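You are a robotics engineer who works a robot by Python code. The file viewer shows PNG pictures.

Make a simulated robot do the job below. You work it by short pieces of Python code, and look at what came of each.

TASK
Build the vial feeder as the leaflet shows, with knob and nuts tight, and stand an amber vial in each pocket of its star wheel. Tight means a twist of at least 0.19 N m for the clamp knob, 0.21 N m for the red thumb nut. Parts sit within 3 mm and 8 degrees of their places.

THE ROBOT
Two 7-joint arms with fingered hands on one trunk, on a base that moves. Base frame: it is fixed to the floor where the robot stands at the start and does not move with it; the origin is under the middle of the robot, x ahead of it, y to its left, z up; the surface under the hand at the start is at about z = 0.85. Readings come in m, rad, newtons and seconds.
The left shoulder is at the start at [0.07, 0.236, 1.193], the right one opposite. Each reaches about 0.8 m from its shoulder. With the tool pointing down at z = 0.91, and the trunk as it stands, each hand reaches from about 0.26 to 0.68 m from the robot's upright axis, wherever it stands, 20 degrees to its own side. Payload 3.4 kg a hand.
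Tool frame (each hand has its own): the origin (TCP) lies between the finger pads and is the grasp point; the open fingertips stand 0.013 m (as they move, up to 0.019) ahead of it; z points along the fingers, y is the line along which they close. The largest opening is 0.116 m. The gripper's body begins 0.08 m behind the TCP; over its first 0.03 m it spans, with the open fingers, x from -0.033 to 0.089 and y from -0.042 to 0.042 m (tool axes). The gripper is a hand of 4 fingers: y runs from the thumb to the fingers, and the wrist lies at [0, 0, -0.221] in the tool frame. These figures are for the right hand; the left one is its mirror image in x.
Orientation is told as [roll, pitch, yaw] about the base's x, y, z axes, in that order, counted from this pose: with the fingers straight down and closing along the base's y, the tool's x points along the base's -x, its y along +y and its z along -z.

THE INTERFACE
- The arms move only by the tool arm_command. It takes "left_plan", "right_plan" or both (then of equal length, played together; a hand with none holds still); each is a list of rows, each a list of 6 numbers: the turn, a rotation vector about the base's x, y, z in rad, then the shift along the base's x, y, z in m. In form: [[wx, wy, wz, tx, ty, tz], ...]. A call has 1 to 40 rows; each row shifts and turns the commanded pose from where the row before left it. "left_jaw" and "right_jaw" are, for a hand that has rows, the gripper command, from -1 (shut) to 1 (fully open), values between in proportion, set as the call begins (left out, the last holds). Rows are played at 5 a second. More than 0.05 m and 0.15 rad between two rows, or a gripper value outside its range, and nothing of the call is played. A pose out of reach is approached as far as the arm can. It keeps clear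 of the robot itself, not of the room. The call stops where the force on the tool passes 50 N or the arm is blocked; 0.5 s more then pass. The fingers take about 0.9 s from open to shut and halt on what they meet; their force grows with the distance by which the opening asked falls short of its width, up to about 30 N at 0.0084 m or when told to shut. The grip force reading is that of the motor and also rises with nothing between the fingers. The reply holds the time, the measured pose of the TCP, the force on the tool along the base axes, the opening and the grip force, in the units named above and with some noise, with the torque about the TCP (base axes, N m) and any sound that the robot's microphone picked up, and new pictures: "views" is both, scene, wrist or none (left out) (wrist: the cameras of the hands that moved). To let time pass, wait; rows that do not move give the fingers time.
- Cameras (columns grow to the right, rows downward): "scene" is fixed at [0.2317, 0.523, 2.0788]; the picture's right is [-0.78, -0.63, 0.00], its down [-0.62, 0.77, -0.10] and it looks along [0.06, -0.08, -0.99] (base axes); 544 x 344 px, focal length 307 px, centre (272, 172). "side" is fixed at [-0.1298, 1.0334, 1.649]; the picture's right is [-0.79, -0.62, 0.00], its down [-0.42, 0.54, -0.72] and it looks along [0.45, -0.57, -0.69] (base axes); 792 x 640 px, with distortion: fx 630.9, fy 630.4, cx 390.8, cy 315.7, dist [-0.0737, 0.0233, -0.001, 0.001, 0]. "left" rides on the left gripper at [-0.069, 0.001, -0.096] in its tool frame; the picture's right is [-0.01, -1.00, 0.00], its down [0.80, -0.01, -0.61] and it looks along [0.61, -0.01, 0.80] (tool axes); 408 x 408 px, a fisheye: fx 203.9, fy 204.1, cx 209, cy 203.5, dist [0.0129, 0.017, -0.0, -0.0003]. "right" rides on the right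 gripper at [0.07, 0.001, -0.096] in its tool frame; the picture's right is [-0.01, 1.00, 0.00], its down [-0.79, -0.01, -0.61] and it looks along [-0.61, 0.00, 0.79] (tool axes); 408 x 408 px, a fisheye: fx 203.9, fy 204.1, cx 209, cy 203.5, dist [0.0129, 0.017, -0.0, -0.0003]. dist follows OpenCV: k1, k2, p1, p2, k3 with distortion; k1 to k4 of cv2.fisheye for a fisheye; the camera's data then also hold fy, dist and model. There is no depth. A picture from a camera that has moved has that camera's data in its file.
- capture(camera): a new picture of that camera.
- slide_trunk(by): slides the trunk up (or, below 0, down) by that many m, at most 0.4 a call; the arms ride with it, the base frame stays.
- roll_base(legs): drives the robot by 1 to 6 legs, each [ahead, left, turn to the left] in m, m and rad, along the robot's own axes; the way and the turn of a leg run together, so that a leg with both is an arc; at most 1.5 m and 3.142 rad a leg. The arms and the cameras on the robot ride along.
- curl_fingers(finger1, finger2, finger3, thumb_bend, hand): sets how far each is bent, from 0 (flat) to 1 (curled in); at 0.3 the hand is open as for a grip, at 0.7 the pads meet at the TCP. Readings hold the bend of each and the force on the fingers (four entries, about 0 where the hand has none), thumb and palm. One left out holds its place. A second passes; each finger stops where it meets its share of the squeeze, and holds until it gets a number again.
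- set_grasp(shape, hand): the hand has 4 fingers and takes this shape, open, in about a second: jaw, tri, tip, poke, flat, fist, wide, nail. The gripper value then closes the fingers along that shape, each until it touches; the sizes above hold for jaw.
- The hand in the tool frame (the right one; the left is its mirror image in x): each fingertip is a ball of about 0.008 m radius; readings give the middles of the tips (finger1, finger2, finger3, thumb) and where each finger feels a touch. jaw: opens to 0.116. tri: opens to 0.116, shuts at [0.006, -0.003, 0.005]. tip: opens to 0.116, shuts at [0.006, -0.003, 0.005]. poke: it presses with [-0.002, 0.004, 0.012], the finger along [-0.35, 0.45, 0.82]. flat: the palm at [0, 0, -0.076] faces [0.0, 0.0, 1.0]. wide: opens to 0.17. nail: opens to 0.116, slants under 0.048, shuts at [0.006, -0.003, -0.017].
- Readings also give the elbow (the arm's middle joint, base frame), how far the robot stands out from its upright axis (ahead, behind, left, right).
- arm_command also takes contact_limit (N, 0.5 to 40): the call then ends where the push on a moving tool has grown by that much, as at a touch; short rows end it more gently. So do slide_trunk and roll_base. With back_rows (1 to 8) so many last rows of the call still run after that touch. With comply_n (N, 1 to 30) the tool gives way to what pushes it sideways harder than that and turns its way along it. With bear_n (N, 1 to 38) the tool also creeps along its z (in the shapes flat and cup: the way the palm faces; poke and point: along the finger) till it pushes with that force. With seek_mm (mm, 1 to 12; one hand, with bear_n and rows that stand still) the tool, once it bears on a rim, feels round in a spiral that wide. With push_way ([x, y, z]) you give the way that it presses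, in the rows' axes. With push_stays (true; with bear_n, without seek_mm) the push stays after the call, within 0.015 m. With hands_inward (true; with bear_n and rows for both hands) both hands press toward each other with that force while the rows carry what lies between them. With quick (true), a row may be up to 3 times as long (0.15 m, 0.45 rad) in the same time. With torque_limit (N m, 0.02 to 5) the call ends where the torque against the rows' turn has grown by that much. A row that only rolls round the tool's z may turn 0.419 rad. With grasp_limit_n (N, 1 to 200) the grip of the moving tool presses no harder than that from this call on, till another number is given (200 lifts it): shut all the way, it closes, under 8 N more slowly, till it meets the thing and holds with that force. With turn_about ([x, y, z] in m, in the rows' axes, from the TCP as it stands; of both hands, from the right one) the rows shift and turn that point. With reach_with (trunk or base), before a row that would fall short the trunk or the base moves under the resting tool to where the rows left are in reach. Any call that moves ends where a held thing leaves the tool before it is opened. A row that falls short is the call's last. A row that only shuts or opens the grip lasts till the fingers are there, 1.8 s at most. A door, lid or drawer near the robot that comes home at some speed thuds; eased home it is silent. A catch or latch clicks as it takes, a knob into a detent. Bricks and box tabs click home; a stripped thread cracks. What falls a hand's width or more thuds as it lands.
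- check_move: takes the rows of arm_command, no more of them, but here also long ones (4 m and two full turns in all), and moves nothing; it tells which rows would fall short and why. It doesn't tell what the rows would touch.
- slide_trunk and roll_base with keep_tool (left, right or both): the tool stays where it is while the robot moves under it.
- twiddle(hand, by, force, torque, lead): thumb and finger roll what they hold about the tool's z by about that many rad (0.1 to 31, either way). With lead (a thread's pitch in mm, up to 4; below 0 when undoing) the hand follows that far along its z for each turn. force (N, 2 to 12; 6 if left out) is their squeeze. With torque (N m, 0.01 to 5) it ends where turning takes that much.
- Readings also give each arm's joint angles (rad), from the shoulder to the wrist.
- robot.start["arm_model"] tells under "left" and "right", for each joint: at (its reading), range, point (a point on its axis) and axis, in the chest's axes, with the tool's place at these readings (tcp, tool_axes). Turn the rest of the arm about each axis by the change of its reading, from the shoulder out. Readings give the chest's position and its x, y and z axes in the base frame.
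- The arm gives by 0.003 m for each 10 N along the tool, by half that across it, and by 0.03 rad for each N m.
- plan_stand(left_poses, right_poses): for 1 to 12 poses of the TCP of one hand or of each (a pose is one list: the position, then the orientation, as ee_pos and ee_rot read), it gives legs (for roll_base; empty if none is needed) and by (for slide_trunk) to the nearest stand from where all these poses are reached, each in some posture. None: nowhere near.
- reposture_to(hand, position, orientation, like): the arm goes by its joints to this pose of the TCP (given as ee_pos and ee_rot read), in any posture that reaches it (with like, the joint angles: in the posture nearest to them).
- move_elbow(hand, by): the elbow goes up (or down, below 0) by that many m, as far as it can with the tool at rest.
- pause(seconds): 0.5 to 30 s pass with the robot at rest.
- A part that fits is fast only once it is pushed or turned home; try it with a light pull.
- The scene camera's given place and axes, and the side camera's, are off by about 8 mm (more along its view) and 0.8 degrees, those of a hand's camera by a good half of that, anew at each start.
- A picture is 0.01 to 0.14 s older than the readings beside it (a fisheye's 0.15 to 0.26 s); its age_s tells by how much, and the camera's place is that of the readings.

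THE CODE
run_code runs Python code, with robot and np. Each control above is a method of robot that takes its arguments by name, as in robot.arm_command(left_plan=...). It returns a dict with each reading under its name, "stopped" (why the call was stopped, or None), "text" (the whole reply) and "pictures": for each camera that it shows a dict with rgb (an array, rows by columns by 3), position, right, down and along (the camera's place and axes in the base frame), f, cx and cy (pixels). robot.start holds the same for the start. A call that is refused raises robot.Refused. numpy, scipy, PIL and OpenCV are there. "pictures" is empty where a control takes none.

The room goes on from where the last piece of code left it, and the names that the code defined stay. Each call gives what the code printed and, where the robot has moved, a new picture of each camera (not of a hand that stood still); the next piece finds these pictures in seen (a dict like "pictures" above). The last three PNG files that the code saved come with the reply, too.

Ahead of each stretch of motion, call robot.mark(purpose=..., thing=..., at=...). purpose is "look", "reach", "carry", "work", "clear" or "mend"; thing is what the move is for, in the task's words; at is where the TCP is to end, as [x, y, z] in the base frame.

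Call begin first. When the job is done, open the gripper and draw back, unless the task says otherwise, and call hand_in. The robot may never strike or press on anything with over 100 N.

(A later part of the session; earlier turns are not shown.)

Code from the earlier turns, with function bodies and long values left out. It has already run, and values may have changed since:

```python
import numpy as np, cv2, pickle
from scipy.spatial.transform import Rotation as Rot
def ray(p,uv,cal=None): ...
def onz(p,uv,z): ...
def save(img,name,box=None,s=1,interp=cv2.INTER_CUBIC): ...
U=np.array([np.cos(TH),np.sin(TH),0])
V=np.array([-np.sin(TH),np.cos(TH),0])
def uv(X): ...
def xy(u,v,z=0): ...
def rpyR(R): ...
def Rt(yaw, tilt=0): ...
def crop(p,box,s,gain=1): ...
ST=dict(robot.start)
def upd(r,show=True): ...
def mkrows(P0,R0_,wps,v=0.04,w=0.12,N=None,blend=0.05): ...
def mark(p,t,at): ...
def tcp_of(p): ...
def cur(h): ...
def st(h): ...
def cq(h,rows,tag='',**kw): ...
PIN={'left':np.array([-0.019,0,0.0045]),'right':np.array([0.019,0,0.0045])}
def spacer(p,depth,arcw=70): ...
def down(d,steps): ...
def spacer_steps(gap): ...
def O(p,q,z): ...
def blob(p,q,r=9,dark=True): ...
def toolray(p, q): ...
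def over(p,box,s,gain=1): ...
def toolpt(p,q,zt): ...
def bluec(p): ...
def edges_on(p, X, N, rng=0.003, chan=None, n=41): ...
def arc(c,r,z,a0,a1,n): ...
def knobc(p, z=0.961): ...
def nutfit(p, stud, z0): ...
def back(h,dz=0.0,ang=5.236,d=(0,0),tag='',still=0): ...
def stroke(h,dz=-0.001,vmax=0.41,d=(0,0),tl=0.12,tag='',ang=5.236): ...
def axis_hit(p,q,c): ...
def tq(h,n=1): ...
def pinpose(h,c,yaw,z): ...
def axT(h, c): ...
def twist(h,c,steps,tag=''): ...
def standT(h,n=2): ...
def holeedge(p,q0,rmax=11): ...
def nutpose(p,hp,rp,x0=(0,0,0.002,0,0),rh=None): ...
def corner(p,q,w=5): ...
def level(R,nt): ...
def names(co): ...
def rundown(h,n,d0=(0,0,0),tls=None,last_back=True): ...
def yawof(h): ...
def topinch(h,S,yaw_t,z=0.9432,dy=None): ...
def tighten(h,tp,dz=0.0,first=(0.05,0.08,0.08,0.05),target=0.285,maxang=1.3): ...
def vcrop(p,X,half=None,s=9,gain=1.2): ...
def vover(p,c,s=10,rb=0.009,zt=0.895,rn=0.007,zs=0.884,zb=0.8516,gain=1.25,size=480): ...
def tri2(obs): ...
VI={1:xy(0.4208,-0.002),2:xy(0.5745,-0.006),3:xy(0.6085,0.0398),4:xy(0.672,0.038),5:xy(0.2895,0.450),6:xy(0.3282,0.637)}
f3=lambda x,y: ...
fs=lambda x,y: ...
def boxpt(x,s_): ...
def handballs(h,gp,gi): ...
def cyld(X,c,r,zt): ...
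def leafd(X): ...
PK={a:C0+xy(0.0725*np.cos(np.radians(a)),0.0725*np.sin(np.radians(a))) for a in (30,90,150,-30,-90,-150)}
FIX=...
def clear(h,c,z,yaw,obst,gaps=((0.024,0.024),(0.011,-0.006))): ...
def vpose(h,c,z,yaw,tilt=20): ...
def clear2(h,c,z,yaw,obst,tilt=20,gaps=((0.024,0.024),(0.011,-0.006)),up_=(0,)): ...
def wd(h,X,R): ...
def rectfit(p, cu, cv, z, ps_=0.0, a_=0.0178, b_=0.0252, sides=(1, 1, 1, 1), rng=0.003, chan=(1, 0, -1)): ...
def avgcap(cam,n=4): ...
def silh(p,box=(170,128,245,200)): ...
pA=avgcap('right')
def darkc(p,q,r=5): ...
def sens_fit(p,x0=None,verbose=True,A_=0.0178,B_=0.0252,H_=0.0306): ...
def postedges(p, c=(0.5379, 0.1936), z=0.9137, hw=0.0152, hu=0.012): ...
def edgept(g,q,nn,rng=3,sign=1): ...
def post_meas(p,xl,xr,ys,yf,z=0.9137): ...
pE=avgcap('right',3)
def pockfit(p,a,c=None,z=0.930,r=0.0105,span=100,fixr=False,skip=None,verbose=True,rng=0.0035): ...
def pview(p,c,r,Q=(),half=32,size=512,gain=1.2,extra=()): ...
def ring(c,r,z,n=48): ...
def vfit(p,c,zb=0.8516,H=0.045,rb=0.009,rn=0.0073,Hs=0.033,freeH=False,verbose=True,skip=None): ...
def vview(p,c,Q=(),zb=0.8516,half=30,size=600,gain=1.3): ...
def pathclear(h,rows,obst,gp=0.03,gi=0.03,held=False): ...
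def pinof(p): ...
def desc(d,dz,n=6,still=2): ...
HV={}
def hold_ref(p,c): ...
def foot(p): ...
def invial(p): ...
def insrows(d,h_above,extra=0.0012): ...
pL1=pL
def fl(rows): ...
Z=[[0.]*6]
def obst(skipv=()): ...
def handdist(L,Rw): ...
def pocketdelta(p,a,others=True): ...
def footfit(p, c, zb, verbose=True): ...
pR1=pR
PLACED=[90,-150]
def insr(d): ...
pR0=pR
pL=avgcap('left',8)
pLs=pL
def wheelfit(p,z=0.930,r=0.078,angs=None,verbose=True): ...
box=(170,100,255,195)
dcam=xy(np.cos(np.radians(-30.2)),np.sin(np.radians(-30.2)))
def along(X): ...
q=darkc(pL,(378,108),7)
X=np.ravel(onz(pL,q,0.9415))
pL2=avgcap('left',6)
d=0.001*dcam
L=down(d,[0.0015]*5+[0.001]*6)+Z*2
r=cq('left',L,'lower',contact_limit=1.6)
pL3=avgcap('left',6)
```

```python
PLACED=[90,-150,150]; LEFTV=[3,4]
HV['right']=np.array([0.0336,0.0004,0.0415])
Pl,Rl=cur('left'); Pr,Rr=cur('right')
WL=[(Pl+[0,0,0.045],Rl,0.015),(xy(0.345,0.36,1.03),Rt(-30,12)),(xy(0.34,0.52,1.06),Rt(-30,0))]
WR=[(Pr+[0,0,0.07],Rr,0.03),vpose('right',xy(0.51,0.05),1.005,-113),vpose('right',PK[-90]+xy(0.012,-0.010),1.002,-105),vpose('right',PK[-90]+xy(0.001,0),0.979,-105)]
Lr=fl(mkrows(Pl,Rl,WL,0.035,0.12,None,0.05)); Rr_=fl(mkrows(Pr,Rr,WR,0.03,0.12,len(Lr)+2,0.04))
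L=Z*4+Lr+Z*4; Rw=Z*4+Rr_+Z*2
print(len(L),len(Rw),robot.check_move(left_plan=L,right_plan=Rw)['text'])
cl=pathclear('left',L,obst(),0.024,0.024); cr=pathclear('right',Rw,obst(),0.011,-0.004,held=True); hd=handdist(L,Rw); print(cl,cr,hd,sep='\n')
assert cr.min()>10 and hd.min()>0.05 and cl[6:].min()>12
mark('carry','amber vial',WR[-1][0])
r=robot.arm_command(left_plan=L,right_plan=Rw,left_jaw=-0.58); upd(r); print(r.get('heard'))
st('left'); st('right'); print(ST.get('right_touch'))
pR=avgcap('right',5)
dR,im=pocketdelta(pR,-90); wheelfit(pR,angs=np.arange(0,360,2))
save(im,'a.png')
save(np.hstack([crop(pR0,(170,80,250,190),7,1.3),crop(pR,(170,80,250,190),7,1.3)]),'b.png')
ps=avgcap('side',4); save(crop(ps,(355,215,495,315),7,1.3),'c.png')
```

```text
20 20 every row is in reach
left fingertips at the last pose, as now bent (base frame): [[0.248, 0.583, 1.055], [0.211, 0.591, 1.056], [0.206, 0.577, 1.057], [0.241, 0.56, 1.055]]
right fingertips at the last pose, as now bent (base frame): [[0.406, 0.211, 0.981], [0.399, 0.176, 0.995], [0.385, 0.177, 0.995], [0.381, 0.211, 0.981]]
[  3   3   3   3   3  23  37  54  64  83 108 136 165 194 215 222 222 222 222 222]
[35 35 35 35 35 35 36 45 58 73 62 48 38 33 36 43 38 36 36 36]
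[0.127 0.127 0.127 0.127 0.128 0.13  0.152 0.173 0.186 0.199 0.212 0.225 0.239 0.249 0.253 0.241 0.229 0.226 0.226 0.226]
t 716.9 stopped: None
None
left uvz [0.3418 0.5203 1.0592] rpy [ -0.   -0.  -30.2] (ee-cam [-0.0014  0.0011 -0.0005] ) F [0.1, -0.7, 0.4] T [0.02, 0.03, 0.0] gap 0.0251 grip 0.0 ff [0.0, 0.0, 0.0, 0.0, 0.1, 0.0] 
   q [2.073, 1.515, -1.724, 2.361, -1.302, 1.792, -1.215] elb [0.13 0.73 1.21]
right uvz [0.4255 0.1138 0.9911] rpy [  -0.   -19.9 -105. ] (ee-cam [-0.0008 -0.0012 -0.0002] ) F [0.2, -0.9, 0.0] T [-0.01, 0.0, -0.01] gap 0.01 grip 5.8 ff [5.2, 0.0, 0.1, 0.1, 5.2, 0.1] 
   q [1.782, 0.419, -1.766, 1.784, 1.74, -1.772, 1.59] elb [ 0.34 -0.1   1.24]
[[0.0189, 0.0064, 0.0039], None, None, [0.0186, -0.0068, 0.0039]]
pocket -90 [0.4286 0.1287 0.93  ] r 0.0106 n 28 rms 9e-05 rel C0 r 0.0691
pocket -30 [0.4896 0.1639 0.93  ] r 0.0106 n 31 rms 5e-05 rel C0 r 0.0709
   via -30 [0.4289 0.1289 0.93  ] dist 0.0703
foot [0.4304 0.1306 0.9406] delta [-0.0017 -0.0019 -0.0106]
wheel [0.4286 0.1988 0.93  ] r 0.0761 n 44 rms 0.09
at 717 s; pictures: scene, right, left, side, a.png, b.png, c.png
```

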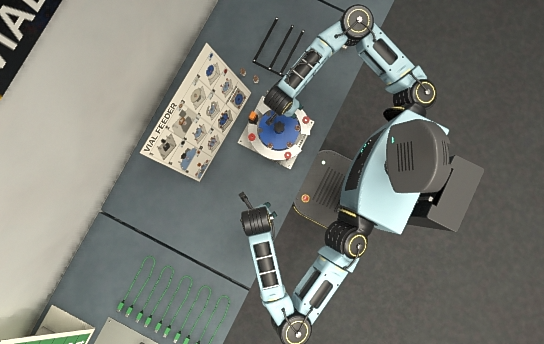

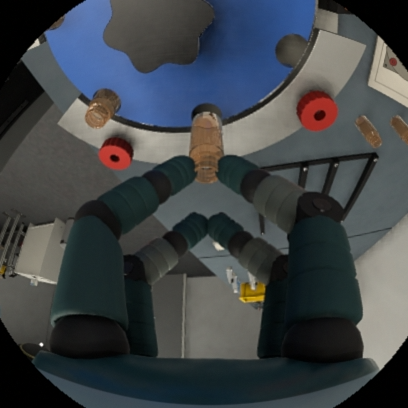

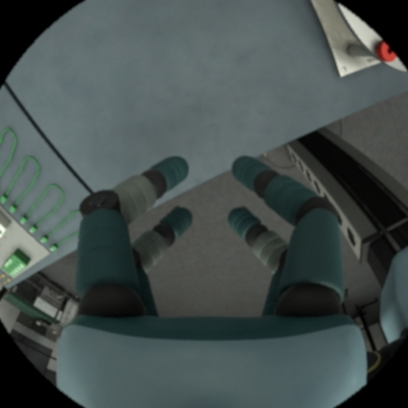

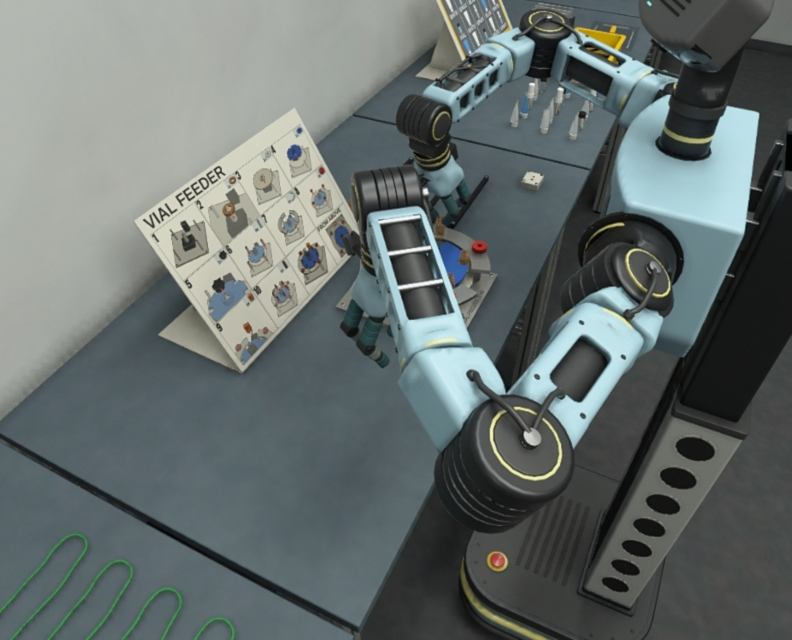

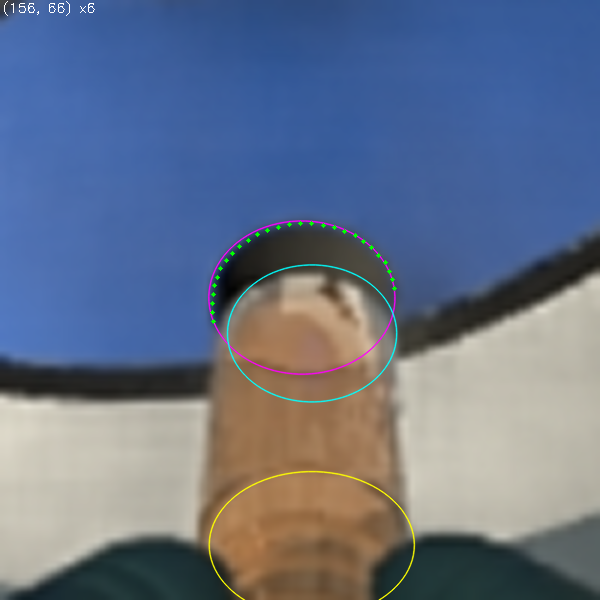

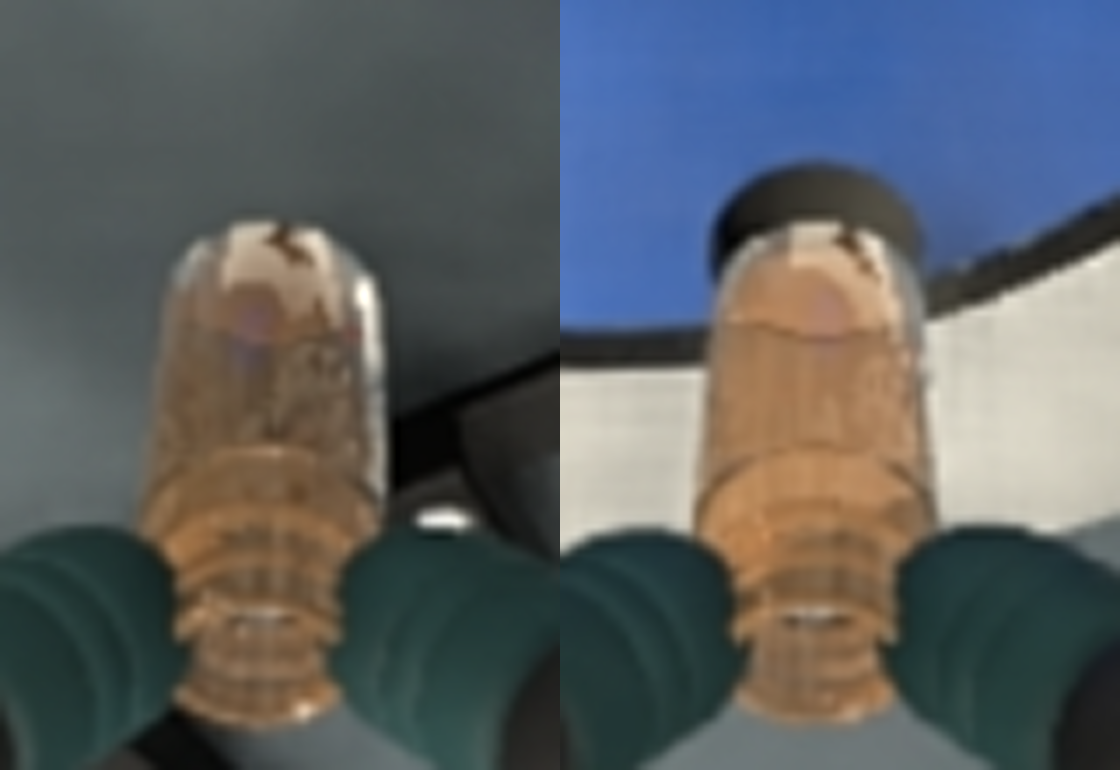

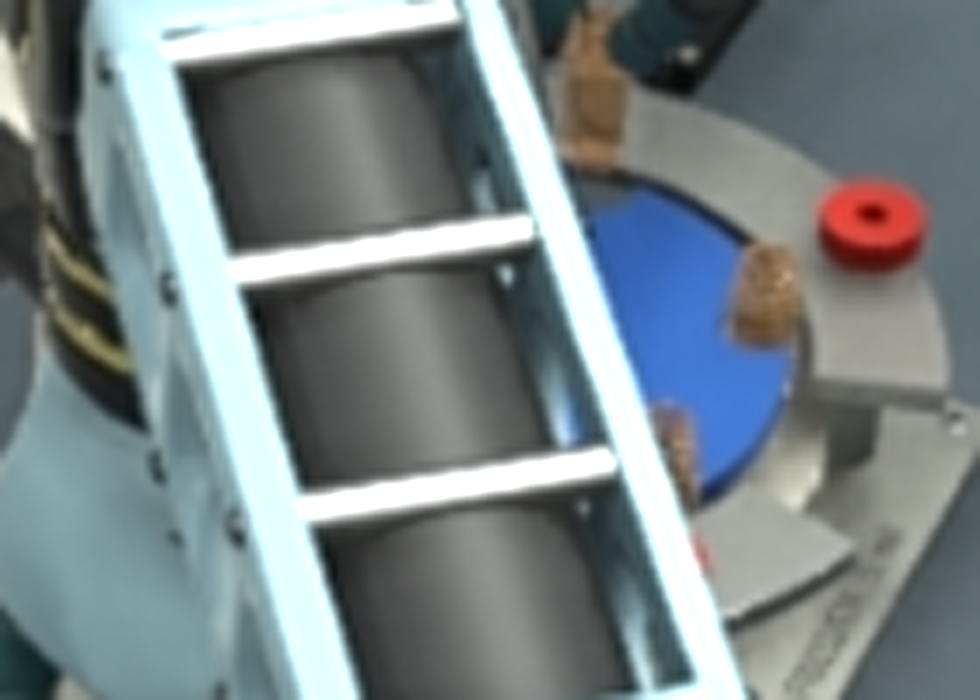

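```python
HV['right'][1]=-0.0008
dR,im=pocketdelta(pR,-90)
def insr(d,a,bias=0.0005,extra=0.003):
    dd=d*[1,1,0]+bias*xy(np.cos(np.radians(a)),np.sin(np.radians(a))); top=-d[2]-0.002
    n=max(2,int(np.ceil(top/0.004))); s=[top/n]*n+[0.001]*5+[0.0015,0.002,0.003,0.004,0.004,0.003,0.002,0.0015]+[0.001]*int(round(1.5+extra*1000))
    rows=[[0,0,0,0,0,-float(x)] for x in s]
    for i in (0,1): rows[i][3]=float(dd[0]/2); rows[i][4]=float(dd[1]/2)
    return rows+Z*2
Rw=insr(dR,-90); print(len(Rw),np.sum(Rw,0))
mark('carry','amber vial',tcp_of(pR)[0]+np.sum(Rw,0)[3:])
r=cq('right',Rw,'insert',contact_limit=2); print(r.get('right_mean force'),ST.get('right_touch'))
st('right')
pR1=pR; pR=avgcap('right',4); print('foot',uv(foot(pR)))
cb,_,Qb=pockfit(pR,-30,r=0.0106,fixr=True); print('   via',uv(cb+PK[-90]-PK[-30]).round(4))
save(np.hstack([crop(pR1,(170,90,250,195),7,1.3),crop(pR,(170,90,250,195),7,1.3)]),'a.png')
for k in (3,4):
    c,Q=vfit(pR1,VI[k]); print(k,'was',uv(VI[k]))
save(crop(pR1,(330,40,408,170),7,1.2),'b.png')
```

```text
pocket -90 [0.4286 0.1287 0.93  ] r 0.0106 n 27 rms 9e-05 rel C0 r 0.0691
pocket -30 [0.4896 0.1639 0.93  ] r 0.0106 n 31 rms 5e-05 rel C0 r 0.0709
   via -30 [0.4289 0.1289 0.93  ] dist 0.0703
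foot [0.4292 0.1309 0.9406] delta [-0.0006 -0.0022 -0.0106]
22 [ 0.      0.      0.     -0.     -0.0027 -0.0386]
insert t 721.5 stop stopped in row 20 (right hand): the force on the tool changed by as mu z 0.9561 q7 1.599 F [0.5, -0.5, 2.3] T [0.02, 0.0, -0.03] gap 0.0101 grip 6.0 ff [5.3, 0.1, 0.0, 0.1, 5.1, 0.0] 
   {'stopped in row 20 (right hand)': "the force on the tool changed by as much as was asked; the commanded pose now lies on the row's line, as far along as the tool got"}
None [[0.0187, 0.0056, 0.004], None, None, [0.018, -0.006, 0.0036]]
right uvz [0.4238 0.1097 0.9545] rpy [   0.   -19.8 -105. ] (ee-cam [ 0.0001 -0.0002  0.0016] ) F [0.5, -0.5, 2.3] T [0.02, 0.0, -0.03] gap 0.0101 grip 6.0 ff [5.3, 0.1, 0.0, 0.1, 5.1, 0.0] 
   q [1.726, 0.417, -1.822, 1.789, 1.677, -1.703, 1.599] elb [ 0.35 -0.11  1.23]
foot [0.4276 0.1269 0.9041]
pocket -30 [0.4881 0.1624 0.93  ] r 0.0106 n 31 rms 9e-05 rel C0 r 0.0704
   via [0.4275 0.1274 0.93  ]
vial [0.6091 0.0433] dr 0.0009 H 0.045 n 93 rms 0.7
3 was [0.6085 0.0398 0.    ]
vial [0.6707 0.0407] dr 0.0013 H 0.045 n 58 rms 0.73
4 was [0.672 0.038 0.   ]
at 721 s; pictures: scene, right, side, a.png, b.png
```

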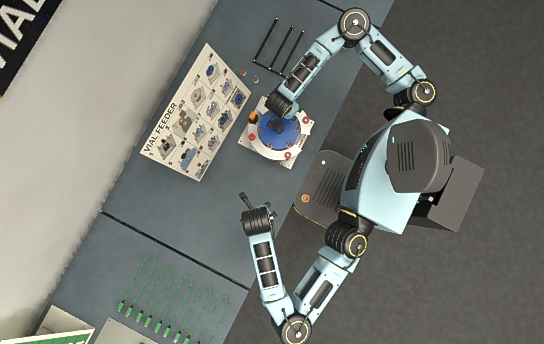

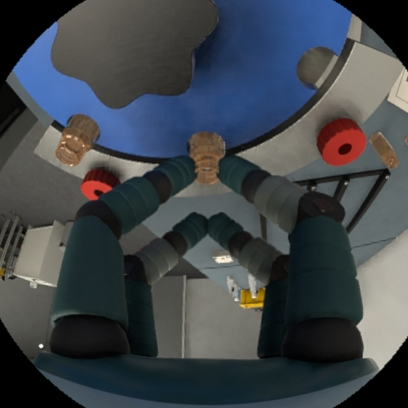

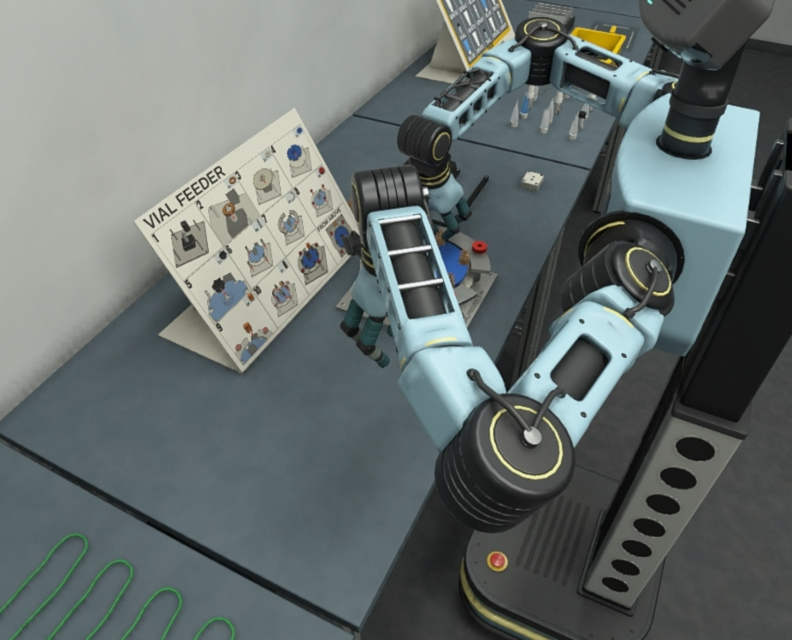

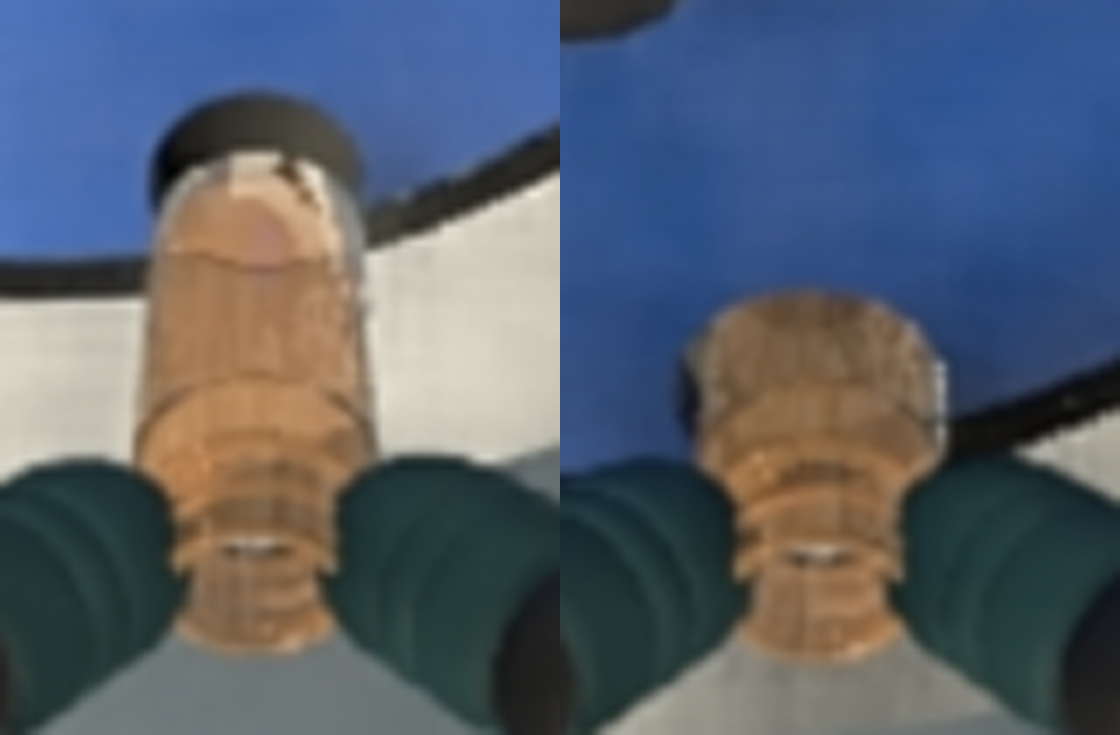

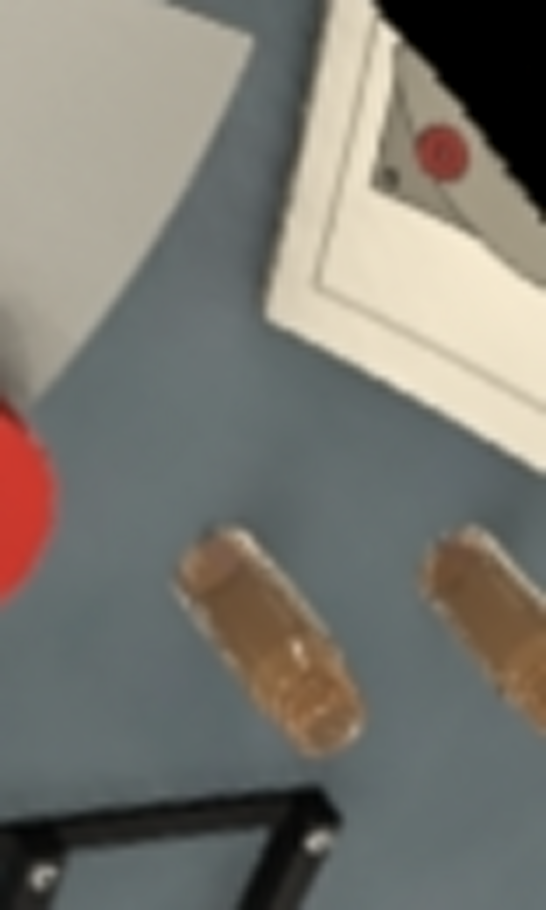

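```python
PLACED=[90,-150,150,-90]
VI[3]=xy(0.609,0.042); VI[4]=xy(0.671,0.040)
q=np.array([330+266/7-0.5,40+318/7-0.5])
for z in (0.8516,0.857): print('corner',uv(np.ravel(onz(pR1,q,z))))
# second point of the leaflet's side edge, on the leaflet's plane
o,dv=ray(pR1,np.array([330+540/7-0.5,40+470/7-0.5])); dv=np.ravel(dv); n_=xy(0.26,0,-0.15); s=((xy(0.61,0,0.857)-o)@n_)/(dv@n_); print('edge',uv(o+s*dv))
ob=FIX+[(PK[a],0.009,0.95) for a in PLACED]
for tl in (20,):
    print('v3 pick',tl,{y:round(1e3*clear2('right',VI[3],0.892,y,ob+[(VI[4],0.009,0.897)],tl,gaps=((0.026,0.026),(0.011,-0.006)),up_=(0,0.02,0.04,0.07,0.11))) for y in range(-120,-14,15)})
    print('   place',{y:round(1e3*clear2('right',PK[-30],0.9445,y,ob,tl)) for y in range(-105,1,15)})
ob2=ob+[(PK[-30],0.009,0.95)]
for tl in (20,25,30):
    print('v4 pick',tl,{y:round(1e3*clear2('right',VI[4],0.892,y,ob2,tl,gaps=((0.026,0.026),(0.011,-0.006)),up_=(0,0.02,0.04,0.07))) for y in range(-120,136,15)})
    print('   place',{y:round(1e3*clear2('right',PK[30],0.9445,y,ob2,tl)) for y in range(-45,106,15)})
    out={}
    for y in range(-120,136,15):
        X,R=vpose('right',VI[4],0.892,y,tl); w_=X+R@[0,0,-0.221]; out[y]=round(float(np.linalg.norm(w_-xy(0.09,-0.014,1.19))),3)
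    print('   wrist dist',out)
```

```text
corner [0.6075 0.095  0.8516]
corner [0.6032 0.0979 0.857 ]
edge [0.6326 0.0943 0.8962]
v3 pick 20 {-120: 1, -105: 13, -90: 14, -75: 13, -60: 4, -45: 1, -30: 6, -15: 2}
   place {-105: 1, -90: 3, -75: 8, -60: 8, -45: 8, -30: 8, -15: 7, 0: 5}
v4 pick 20 {-120: -18, -105: -18, -90: -15, -75: -2, -60: 2, -45: -3, -30: -9, -15: -11, 0: -10, 15: -12, 30: -12, 45: -7, 60: 0, 75: 5, 90: 10, 105: 5, 120: -5, 135: -12}
   place {-45: 1, -30: 3, -15: 3, 0: 5, 15: 8, 30: 8, 45: 8, 60: 8, 75: 8, 90: 3, 105: 1}
   wrist dist {-120: 0.624, -105: 0.611, -90: 0.597, -75: 0.582, -60: 0.567, -45: 0.554, -30: 0.543, -15: 0.535, 0: 0.531, 15: 0.532, 30: 0.537, 45: 0.546, 60: 0.558, 75: 0.571, 90: 0.586, 105: 0.601, 120: 0.615, 135: 0.627}
v4 pick 25 {-120: -22, -105: -18, -90: -18, -75: -8, -60: -2, -45: -6, -30: -11, -15: -12, 0: -10, 15: -12, 30: -12, 45: -4, 60: 3, 75: 7, 90: 11, 105: 7, 120: -1, 135: -9}
   place {-45: 0, -30: 2, -15: 3, 0: 5, 15: 8, 30: 11, 45: 11, 60: 11, 75: 8, 90: 2, 105: 0}
   wrist dist {-120: 0.637, -105: 0.62, -90: 0.602, -75: 0.582, -60: 0.562, -45: 0.544, -30: 0.529, -15: 0.519, 0: 0.514, 15: 0.515, 30: 0.521, 45: 0.533, 60: 0.549, 75: 0.568, 90: 0.588, 105: 0.607, 120: 0.626, 135: 0.641}
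v4 pick 30 {-120: -34, -105: -25, -90: -21, -75: -14, -60: -7, -45: -10, -30: -12, -15: -12, 0: -10, 15: -12, 30: -10, 45: -1, 60: 6, 75: 8, 90: 12, 105: 8, 120: 3, 135: -5}
   place {-45: -1, -30: 0, -15: 3, 0: 5, 15: 8, 30: 13, 45: 14, 60: 14, 75: 5, 90: 0, 105: -1}
   wrist dist {-120: 0.65, -105: 0.63, -90: 0.607, -75: 0.583, -60: 0.558, -45: 0.536, -30: 0.517, -15: 0.504, 0: 0.497, 15: 0.498, 30: 0.507, 45: 0.522, 60: 0.542, 75: 0.565, 90: 0.59, 105: 0.614, 120: 0.636, 135: 0.655}
at 721 s; pictures: none, as the robot has not moved
```

```python
def sheetd(X):
    w=np.c_[X@U,X@V,X[:,2]]; a=np.array([0.607,0.852]); b=np.array([0.76,1.117]); t=np.clip(((w[:,[0,2]]-a)@(b-a))/((b-a)@(b-a)),0,1)
    dp=np.linalg.norm(w[:,[0,2]]-(a+t[:,None]*(b-a)),axis=1); return np.hypot(np.maximum(dp-0.003,0),np.maximum(0,0.094-w[:,1]))
for tl in (20,30,35):
    o={}
    for y in (45,55,60,65,70,75,85):
        X,R=vpose('right',VI[4],0.892,y,tl); m=[]
        for gp,gi in ((0.026,0.026),(0.011,-0.006)):
            B,rs=handballs('right',gp,gi)
            for u_ in np.arange(0,0.06,0.01): m.append((sheetd(X+B@R.T+[0,0,u_])-rs).min())
        ok=robot.plan_stand(right_poses=[list(map(float,np.r_[X,rpyR(R)]))])
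        o[y]=(round(1e3*min(m)),ok.get('legs'),ok.get('by'))
    print(tl,o)
Pr,Rr=cur('right')
WR=[(Pr+[0,0,0.045],Rr,0.015),vpose('right',xy(0.53,0.065),0.995,-97),vpose('right',VI[3],0.965,-90),vpose('right',VI[3],0.927,-90)]
Rw=Z*3+fl(mkrows(Pr,Rr,WR,0.035,0.12,None,0.05))+Z*2
print(len(Rw),robot.check_move(right_plan=Rw)['text']); print(pathclear('right',Rw,obst(),0.025,0.025))
X,R=vpose('right',VI[3],0.892,-90); print(robot.plan_stand(right_poses=[list(map(float,np.r_[X,rpyR(R)]))])['text'])
```

```text
20 {45: (-9, [[0.15, 0.0, 0.0]], 0.0), 55: (-4, [[0.15, 0.0, 0.0]], 0.0), 60: (-1, [[0.15, 0.0, 0.0]], 0.0), 65: (2, [[0.15, 0.0, 0.0]], 0.0), 70: (4, [[0.15, 0.0, 0.0]], 0.0), 75: (5, [[0.15, 0.0, 0.0]], 0.0), 85: (8, [[0.15, 0.0, 0.0]], 0.0)}
30 {45: (-2, [[0.075, 0.0, 0.0]], 0.0), 55: (4, [[0.075, 0.0, 0.0]], 0.0), 60: (6, [[0.075, 0.0, 0.0]], -0.1), 65: (7, [[0.15, 0.0, 0.0]], 0.0), 70: (7, [[0.15, 0.0, 0.0]], 0.0), 75: (8, [[0.15, 0.0, 0.0]], 0.0), 85: (11, [[0.15, 0.0, 0.0]], 0.0)}
35 {45: (2, [[0.075, 0.0, 0.0]], 0.0), 55: (7, [[0.075, 0.0, 0.0]], 0.0), 60: (8, [[0.075, 0.0, 0.0]], -0.1), 65: (8, [[0.15, 0.0, 0.0]], 0.0), 70: (9, [[0.15, 0.0, 0.0]], 0.0), 75: (10, [[0.15, 0.0, 0.0]], 0.0), 85: (13, [[0.15, 0.0, 0.0]], 0.0)}
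16 every row is in reach
right fingertips at the last pose, as now bent (base frame): [[0.6, 0.166, 0.928], [0.603, 0.13, 0.943], [0.589, 0.128, 0.943], [0.577, 0.161, 0.928]]
[ 2  2  2  2 21 32 42 51 54 62 56 37 30 25 25 25]
legs: [[0.075, 0.075, 0.0]]
by: 0.0
at 721 s; pictures: scene, side
```

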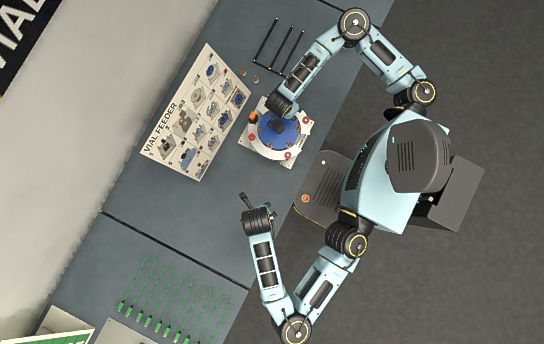

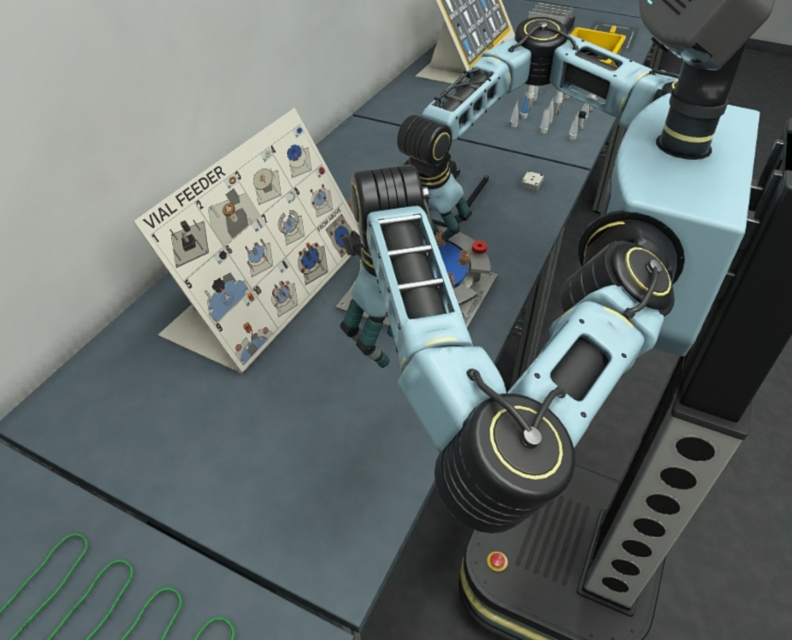

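```python
def longrows(h,poses):
    P,R=cur(h); rows=[]
    for X,Rn in poses: rows.append(list(map(float,np.r_[Rot.from_matrix(Rn@R.T).as_rotvec(),X-P]))); P,R=X,Rn
    return rows
print(robot.check_move(right_plan=longrows('right',[vpose('right',VI[3],0.927,-90),vpose('right',VI[3],0.890,-90)]))['text'].split('\n')[0])
for tl in (30,35):
  for y in (55,60,65,70,75,80):
    t=robot.check_move(right_plan=longrows('right',[vpose('right',PK[-30],1.0,-45),vpose('right',xy(0.6,0.03),1.0,30,tl),vpose('right',VI[4],0.93,y,tl),vpose('right',VI[4],0.890,y,tl)]))['text']
    print(tl,y,t.split('\n')[0][:150])
mark('reach','amber vial',WR[-1][0])
r=robot.arm_command(right_plan=Rw,right_jaw=-0.57); upd(r); print(r.get('heard'))
st('right')
pR=avgcap('right',4)
c3,Q=vfit(pR,VI[3]); c3b,_=vfit(pR,c3,freeH=True); print('R pinch',uv(pinof(pR)),'delta',uv((c3+c3b)/2-pinof(pR))[:2])
c4,Q4=vfit(pR,VI[4])
save(np.hstack([vview(pR,c3,Q),vview(pR,c4,Q4)]),'a.png')
```

```text
every row is in reach
30 55 every row is in reach
30 60 every row is in reach
30 65 every row is in reach
30 70 every row is in reach
30 75 every row is in reach
30 80 every row is in reach
35 55 every row is in reach
35 60 every row is in reach
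35 65 every row is in reach
35 70 every row is in reach
35 75 every row is in reach
35 80 every row is in reach
t 726.4 stopped: None
None
right uvz [0.6105 0.025  0.9376] rpy [ -0.1 -20.2 -89.9] (ee-cam [-0.0012 -0.0023 -0.0008] ) F [-0.6, 0.5, 0.5] T [-0.02, -0.01, -0.02] gap 0.0262 grip 0.0 ff [0.1, 0.0, 0.0, 0.0, 0.0, 0.1] 
   q [1.621, 0.284, -1.838, 0.99, 1.478, -1.609, 0.696] elb [ 0.36 -0.07  1.2 ]
vial [0.611  0.0428] dr 0.0004 H 0.045 n 102 rms 0.33
vial [0.611  0.0426] dr 0.0004 H 0.0446 n 100 rms 0.31
R pinch [0.6104 0.0422 0.9264] delta [0.0006 0.0005]
vial [0.6711 0.0403] dr 0.0005 H 0.045 n 110 rms 0.49
at 726 s; pictures: scene, right, side, a.png
```

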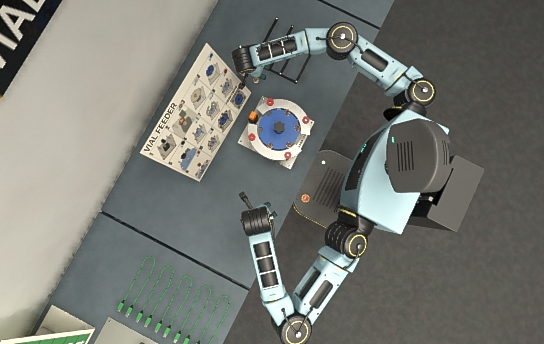

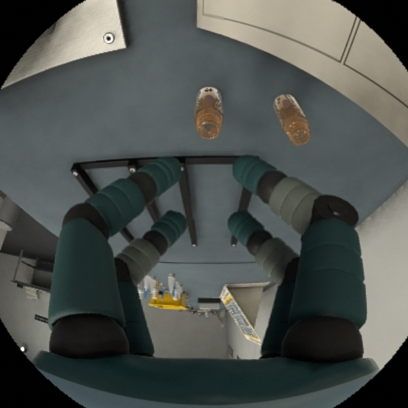

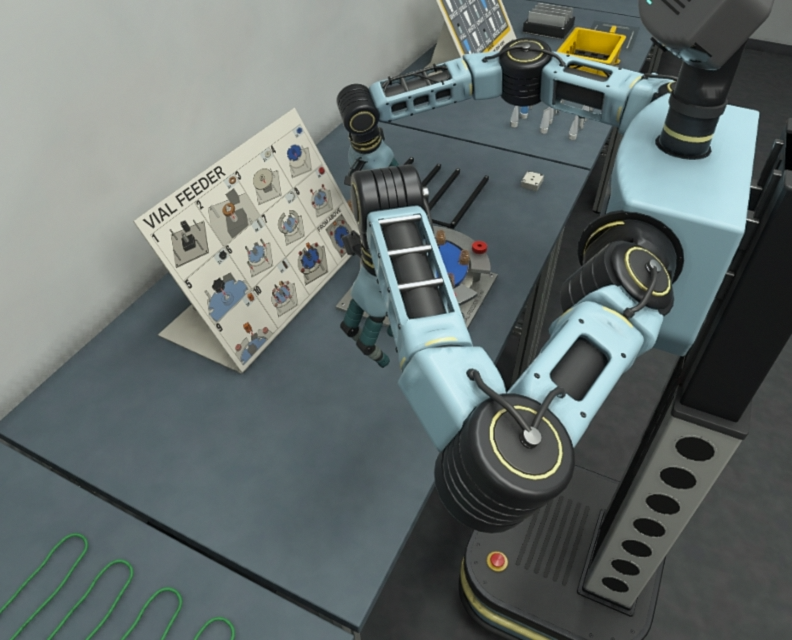

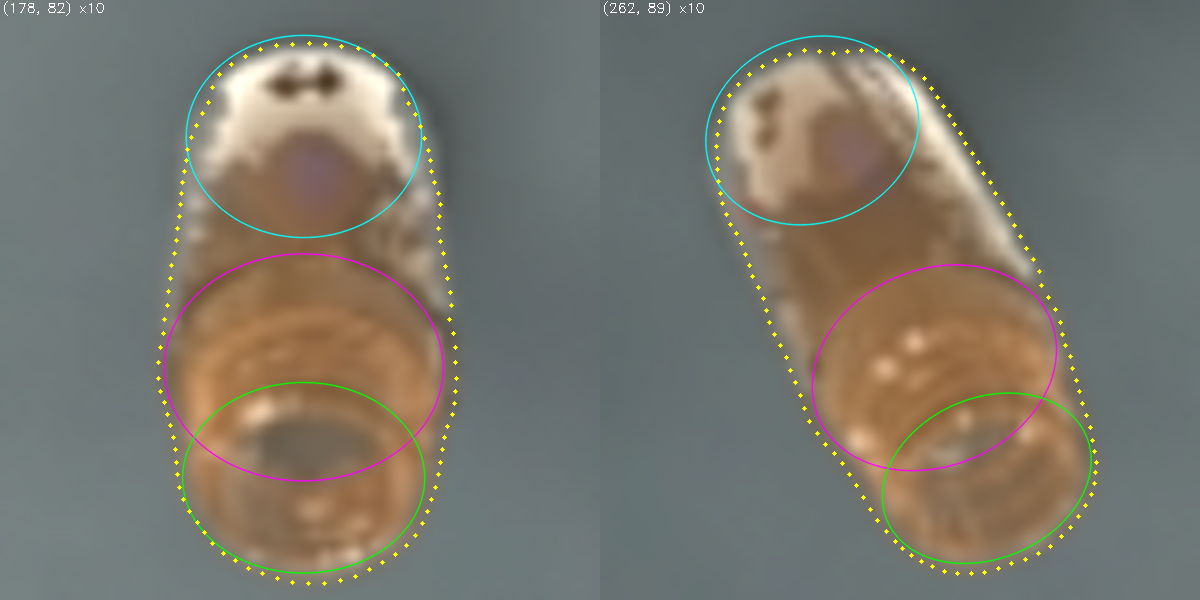

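```python
PIN['right']=np.array([0.020,-0.0007,0.0045])
dr=((c3+c3b)/2-pinof(pR))*[1,1,0]; print(uv(dr))
Rw=desc(dr,pinof(pR)[2]-0.892,n=6,still=2)
mark('reach','amber vial',tcp_of(pR)[0]+np.sum(Rw,0)[3:])
r=cq('right',Rw,'down')
st('right')
pR=avgcap('right',4)
c3,Q=vfit(pR,c3); c3b,_=vfit(pR,c3,freeH=True); print('R pinch',uv(pinof(pR)),'delta',uv((c3+c3b)/2-pinof(pR))[:2])
save(vview(pR,c3,Q,half=50),'a.png')
```

```text
[ 0.0013  0.0005 -0.    ]
down t 728.0 stop  z 0.9021 q7 0.693 F [0.9, -0.3, 0.8] T [0.0, 0.0, -0.03] gap 0.0262 grip 0.0 ff [0.0, 0.0, 0.1, 0.1, 0.0, 0.0] 
right uvz [0.6101 0.0238 0.9021] rpy [ -0.2 -20.2 -89.9] (ee-cam [ 0.0009  0.0004 -0.    ] ) F [0.9, -0.3, 0.8] T [0.0, 0.0, -0.03] gap 0.0262 grip 0.0 ff [0.0, 0.0, 0.1, 0.1, 0.0, 0.0] 
   q [1.555, 0.251, -1.869, 0.93, 1.463, -1.539, 0.693] elb [ 0.36 -0.06  1.18]
vial [0.6083 0.0422] dr 0.0002 H 0.045 n 133 rms 0.77
vial [0.6083 0.0419] dr 0.0003 H 0.0444 n 132 rms 0.69
R pinch [0.6093 0.041  0.891 ] delta [-0.001   0.0011]
at 728 s; pictures: scene, right, side, a.png
```

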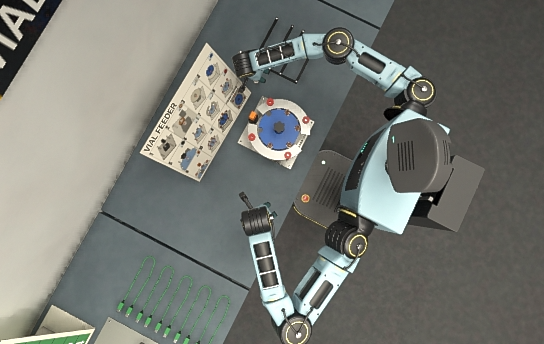

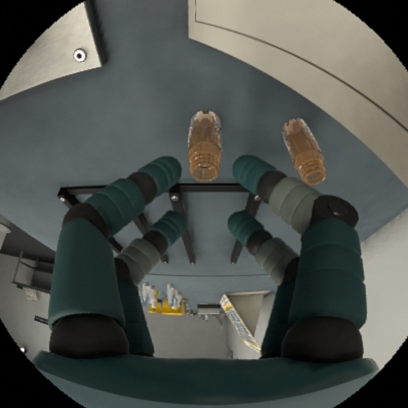

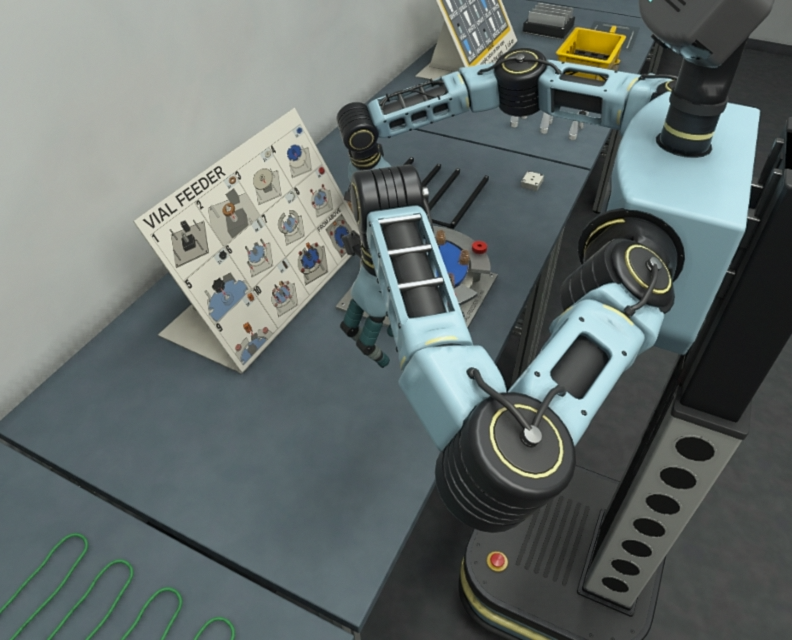

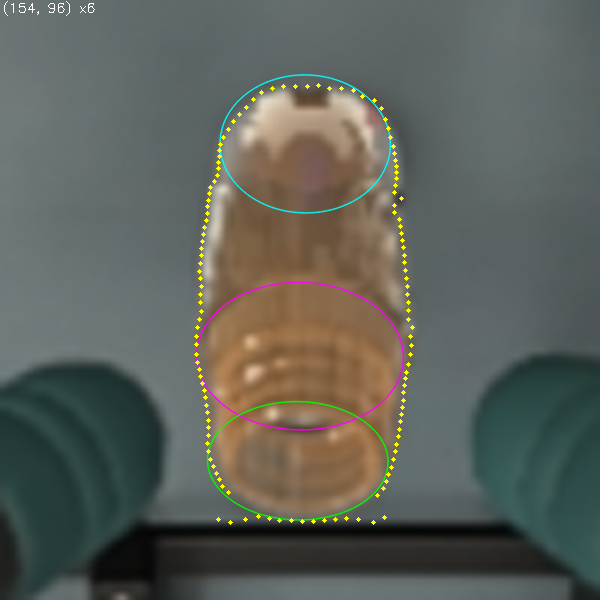

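```python
d=xy(-0.0013,0.0007)
r=cq('right',[[0,0,0,d[0],d[1],0.0005]]+Z*6,'pinch',jaw=-0.88,grasp_limit_n=6); print(ST.get('right_touch'))
st('right')
pR=avgcap('right',4); pR0=pR
def footfit(p,c,zb,verbose=True):
    xm=207 if p['cam']=='right' else 210.5
    sk=lambda q:(q[1]>150 and not (q[1]>172 and abs(q[0]-xm)<6))
    return vfit(p,c,zb=zb,skip=sk,verbose=verbose)
cR0,Q=footfit(pR0,c3,0.8516); P,R=tcp_of(pR0); HV['right']=R.T@(cR0+[0,0,0.8516]-P); print('R foot in tool',HV['right'].round(4))
save(vview(pR0,cR0,Q,half=50),'a.png')
LEFTV=[4]
Pr,Rr=cur('right')
WR=[(Pr+[0,0,0.075]+xy(-0.008,0),Rr,0.03),vpose('right',xy(0.555,0.085),1.008,-78),vpose('right',PK[-30]+xy(0.008,-0.010),1.005,-60),vpose('right',PK[-30]+xy(0.001,-0.0005),0.979,-60)]
Rw=fl(mkrows(Pr,Rr,WR,0.03,0.12,None,0.035))+Z*2
print(len(Rw),robot.check_move(right_plan=Rw)['text']); print(pathclear('right',Rw,obst(),0.011,-0.004,held=True))
```

```text
pinch t 729.5 stop  z 0.9029 q7 0.7 F [0.6, -0.3, 0.2] T [-0.02, -0.01, 0.01] gap 0.0107 grip 6.3 ff [5.3, 0.0, 0.1, 0.0, 5.2, 0.0] 
[[0.0176, 0.0055, 0.0036], None, None, [0.0182, -0.007, 0.0039]]
right uvz [0.6104 0.0246 0.9047] rpy [ -0.1 -20.2 -89.8] (ee-cam [-0.0012 -0.001  -0.0018] ) F [0.6, -0.3, 0.2] T [-0.02, -0.01, 0.01] gap 0.0107 grip 6.3 ff [5.3, 0.0, 0.1, 0.0, 5.2, 0.0] 
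   q [1.559, 0.258, -1.868, 0.944, 1.463, -1.543, 0.7] elb [ 0.36 -0.06  1.18]
vial [0.6088 0.0405] dr 0.0007 H 0.045 n 77 rms 0.41
R foot in tool [ 0.0333 -0.0015  0.0443]
15 every row is in reach
right fingertips at the last pose, as now bent (base frame): [[0.454, 0.266, 0.979], [0.473, 0.236, 0.994], [0.464, 0.227, 0.994], [0.437, 0.249, 0.98]]
[25 30 38 47 59 58 43 31 23 21 19 18 19 19 19]
at 730 s; pictures: scene, right, side, a.png
```

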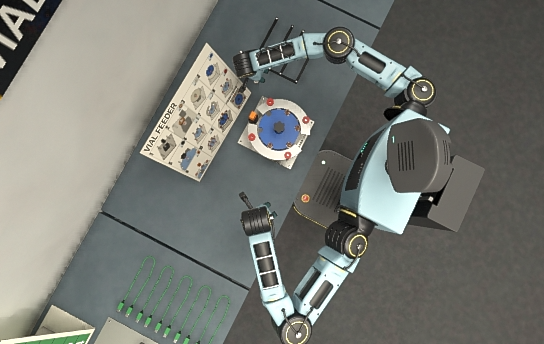

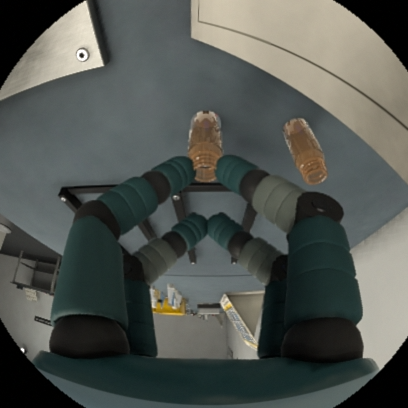

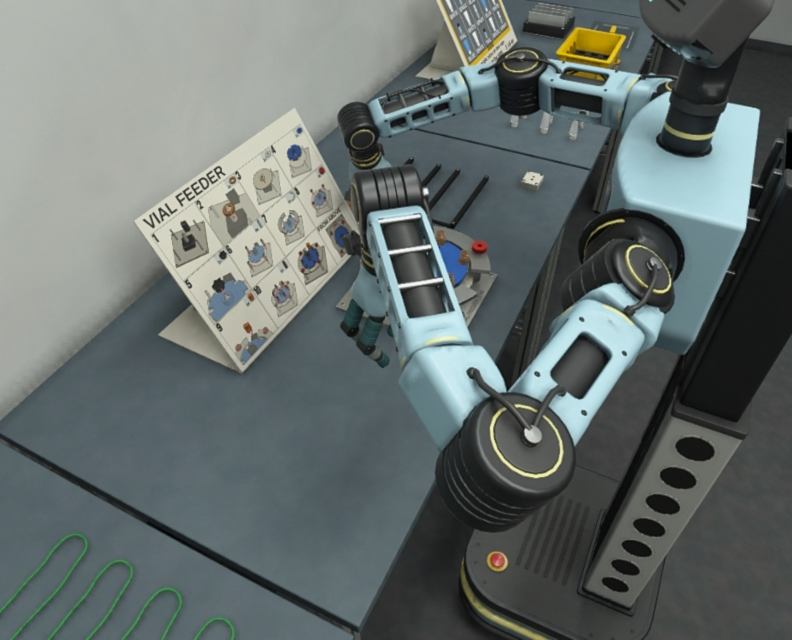

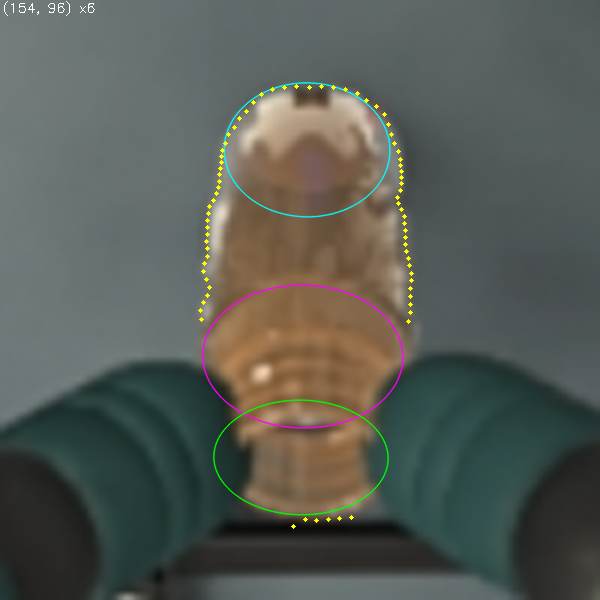

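```python
HV['right']=np.array([0.0340,-0.0012,0.0418])
mark('carry','amber vial',WR[-1][0])
r=robot.arm_command(right_plan=Rw); upd(r); print(r.get('heard'))
st('right'); print(ST.get('right_touch'))
pR=avgcap('right',5)
dR,im=pocketdelta(pR,-30); wheelfit(pR,angs=np.arange(0,360,2))
save(im,'a.png')
save(np.hstack([crop(pR0,(170,80,250,190),7,1.3),crop(pR,(170,80,250,190),7,1.3)]),'b.png')
```

```text
t 732.6 stopped: None
None
right uvz [0.4963 0.1462 0.9892] rpy [  0.  -19.9 -60.3] (ee-cam [ 0.0008 -0.0011  0.0002] ) F [0.2, 0.7, -0.3] T [0.01, 0.0, -0.01] gap 0.0106 grip 6.1 ff [5.1, 0.0, 0.0, 0.0, 5.1, 0.0] 
   q [1.784, 0.307, -1.789, 1.655, 1.513, -1.651, 0.798] elb [ 0.35 -0.07  1.24]
[[0.0184, 0.0065, 0.0039], None, None, [0.02, -0.0066, 0.0042]]
pocket -30 [0.4861 0.163  0.93  ] r 0.0106 n 26 rms 8e-05 rel C0 r 0.0684
pocket 30 [0.4868 0.2327 0.93  ] r 0.0106 n 24 rms 9e-05 rel C0 r 0.0689
   via 30 [0.4868 0.1627 0.93  ] dist 0.0697
foot [0.4865 0.161  0.9383] delta [-0.0003  0.002  -0.0083]
wheel [0.4259 0.1984 0.93  ] r 0.0754 n 45 rms 0.06
at 733 s; pictures: scene, right, side, a.png, b.png
```

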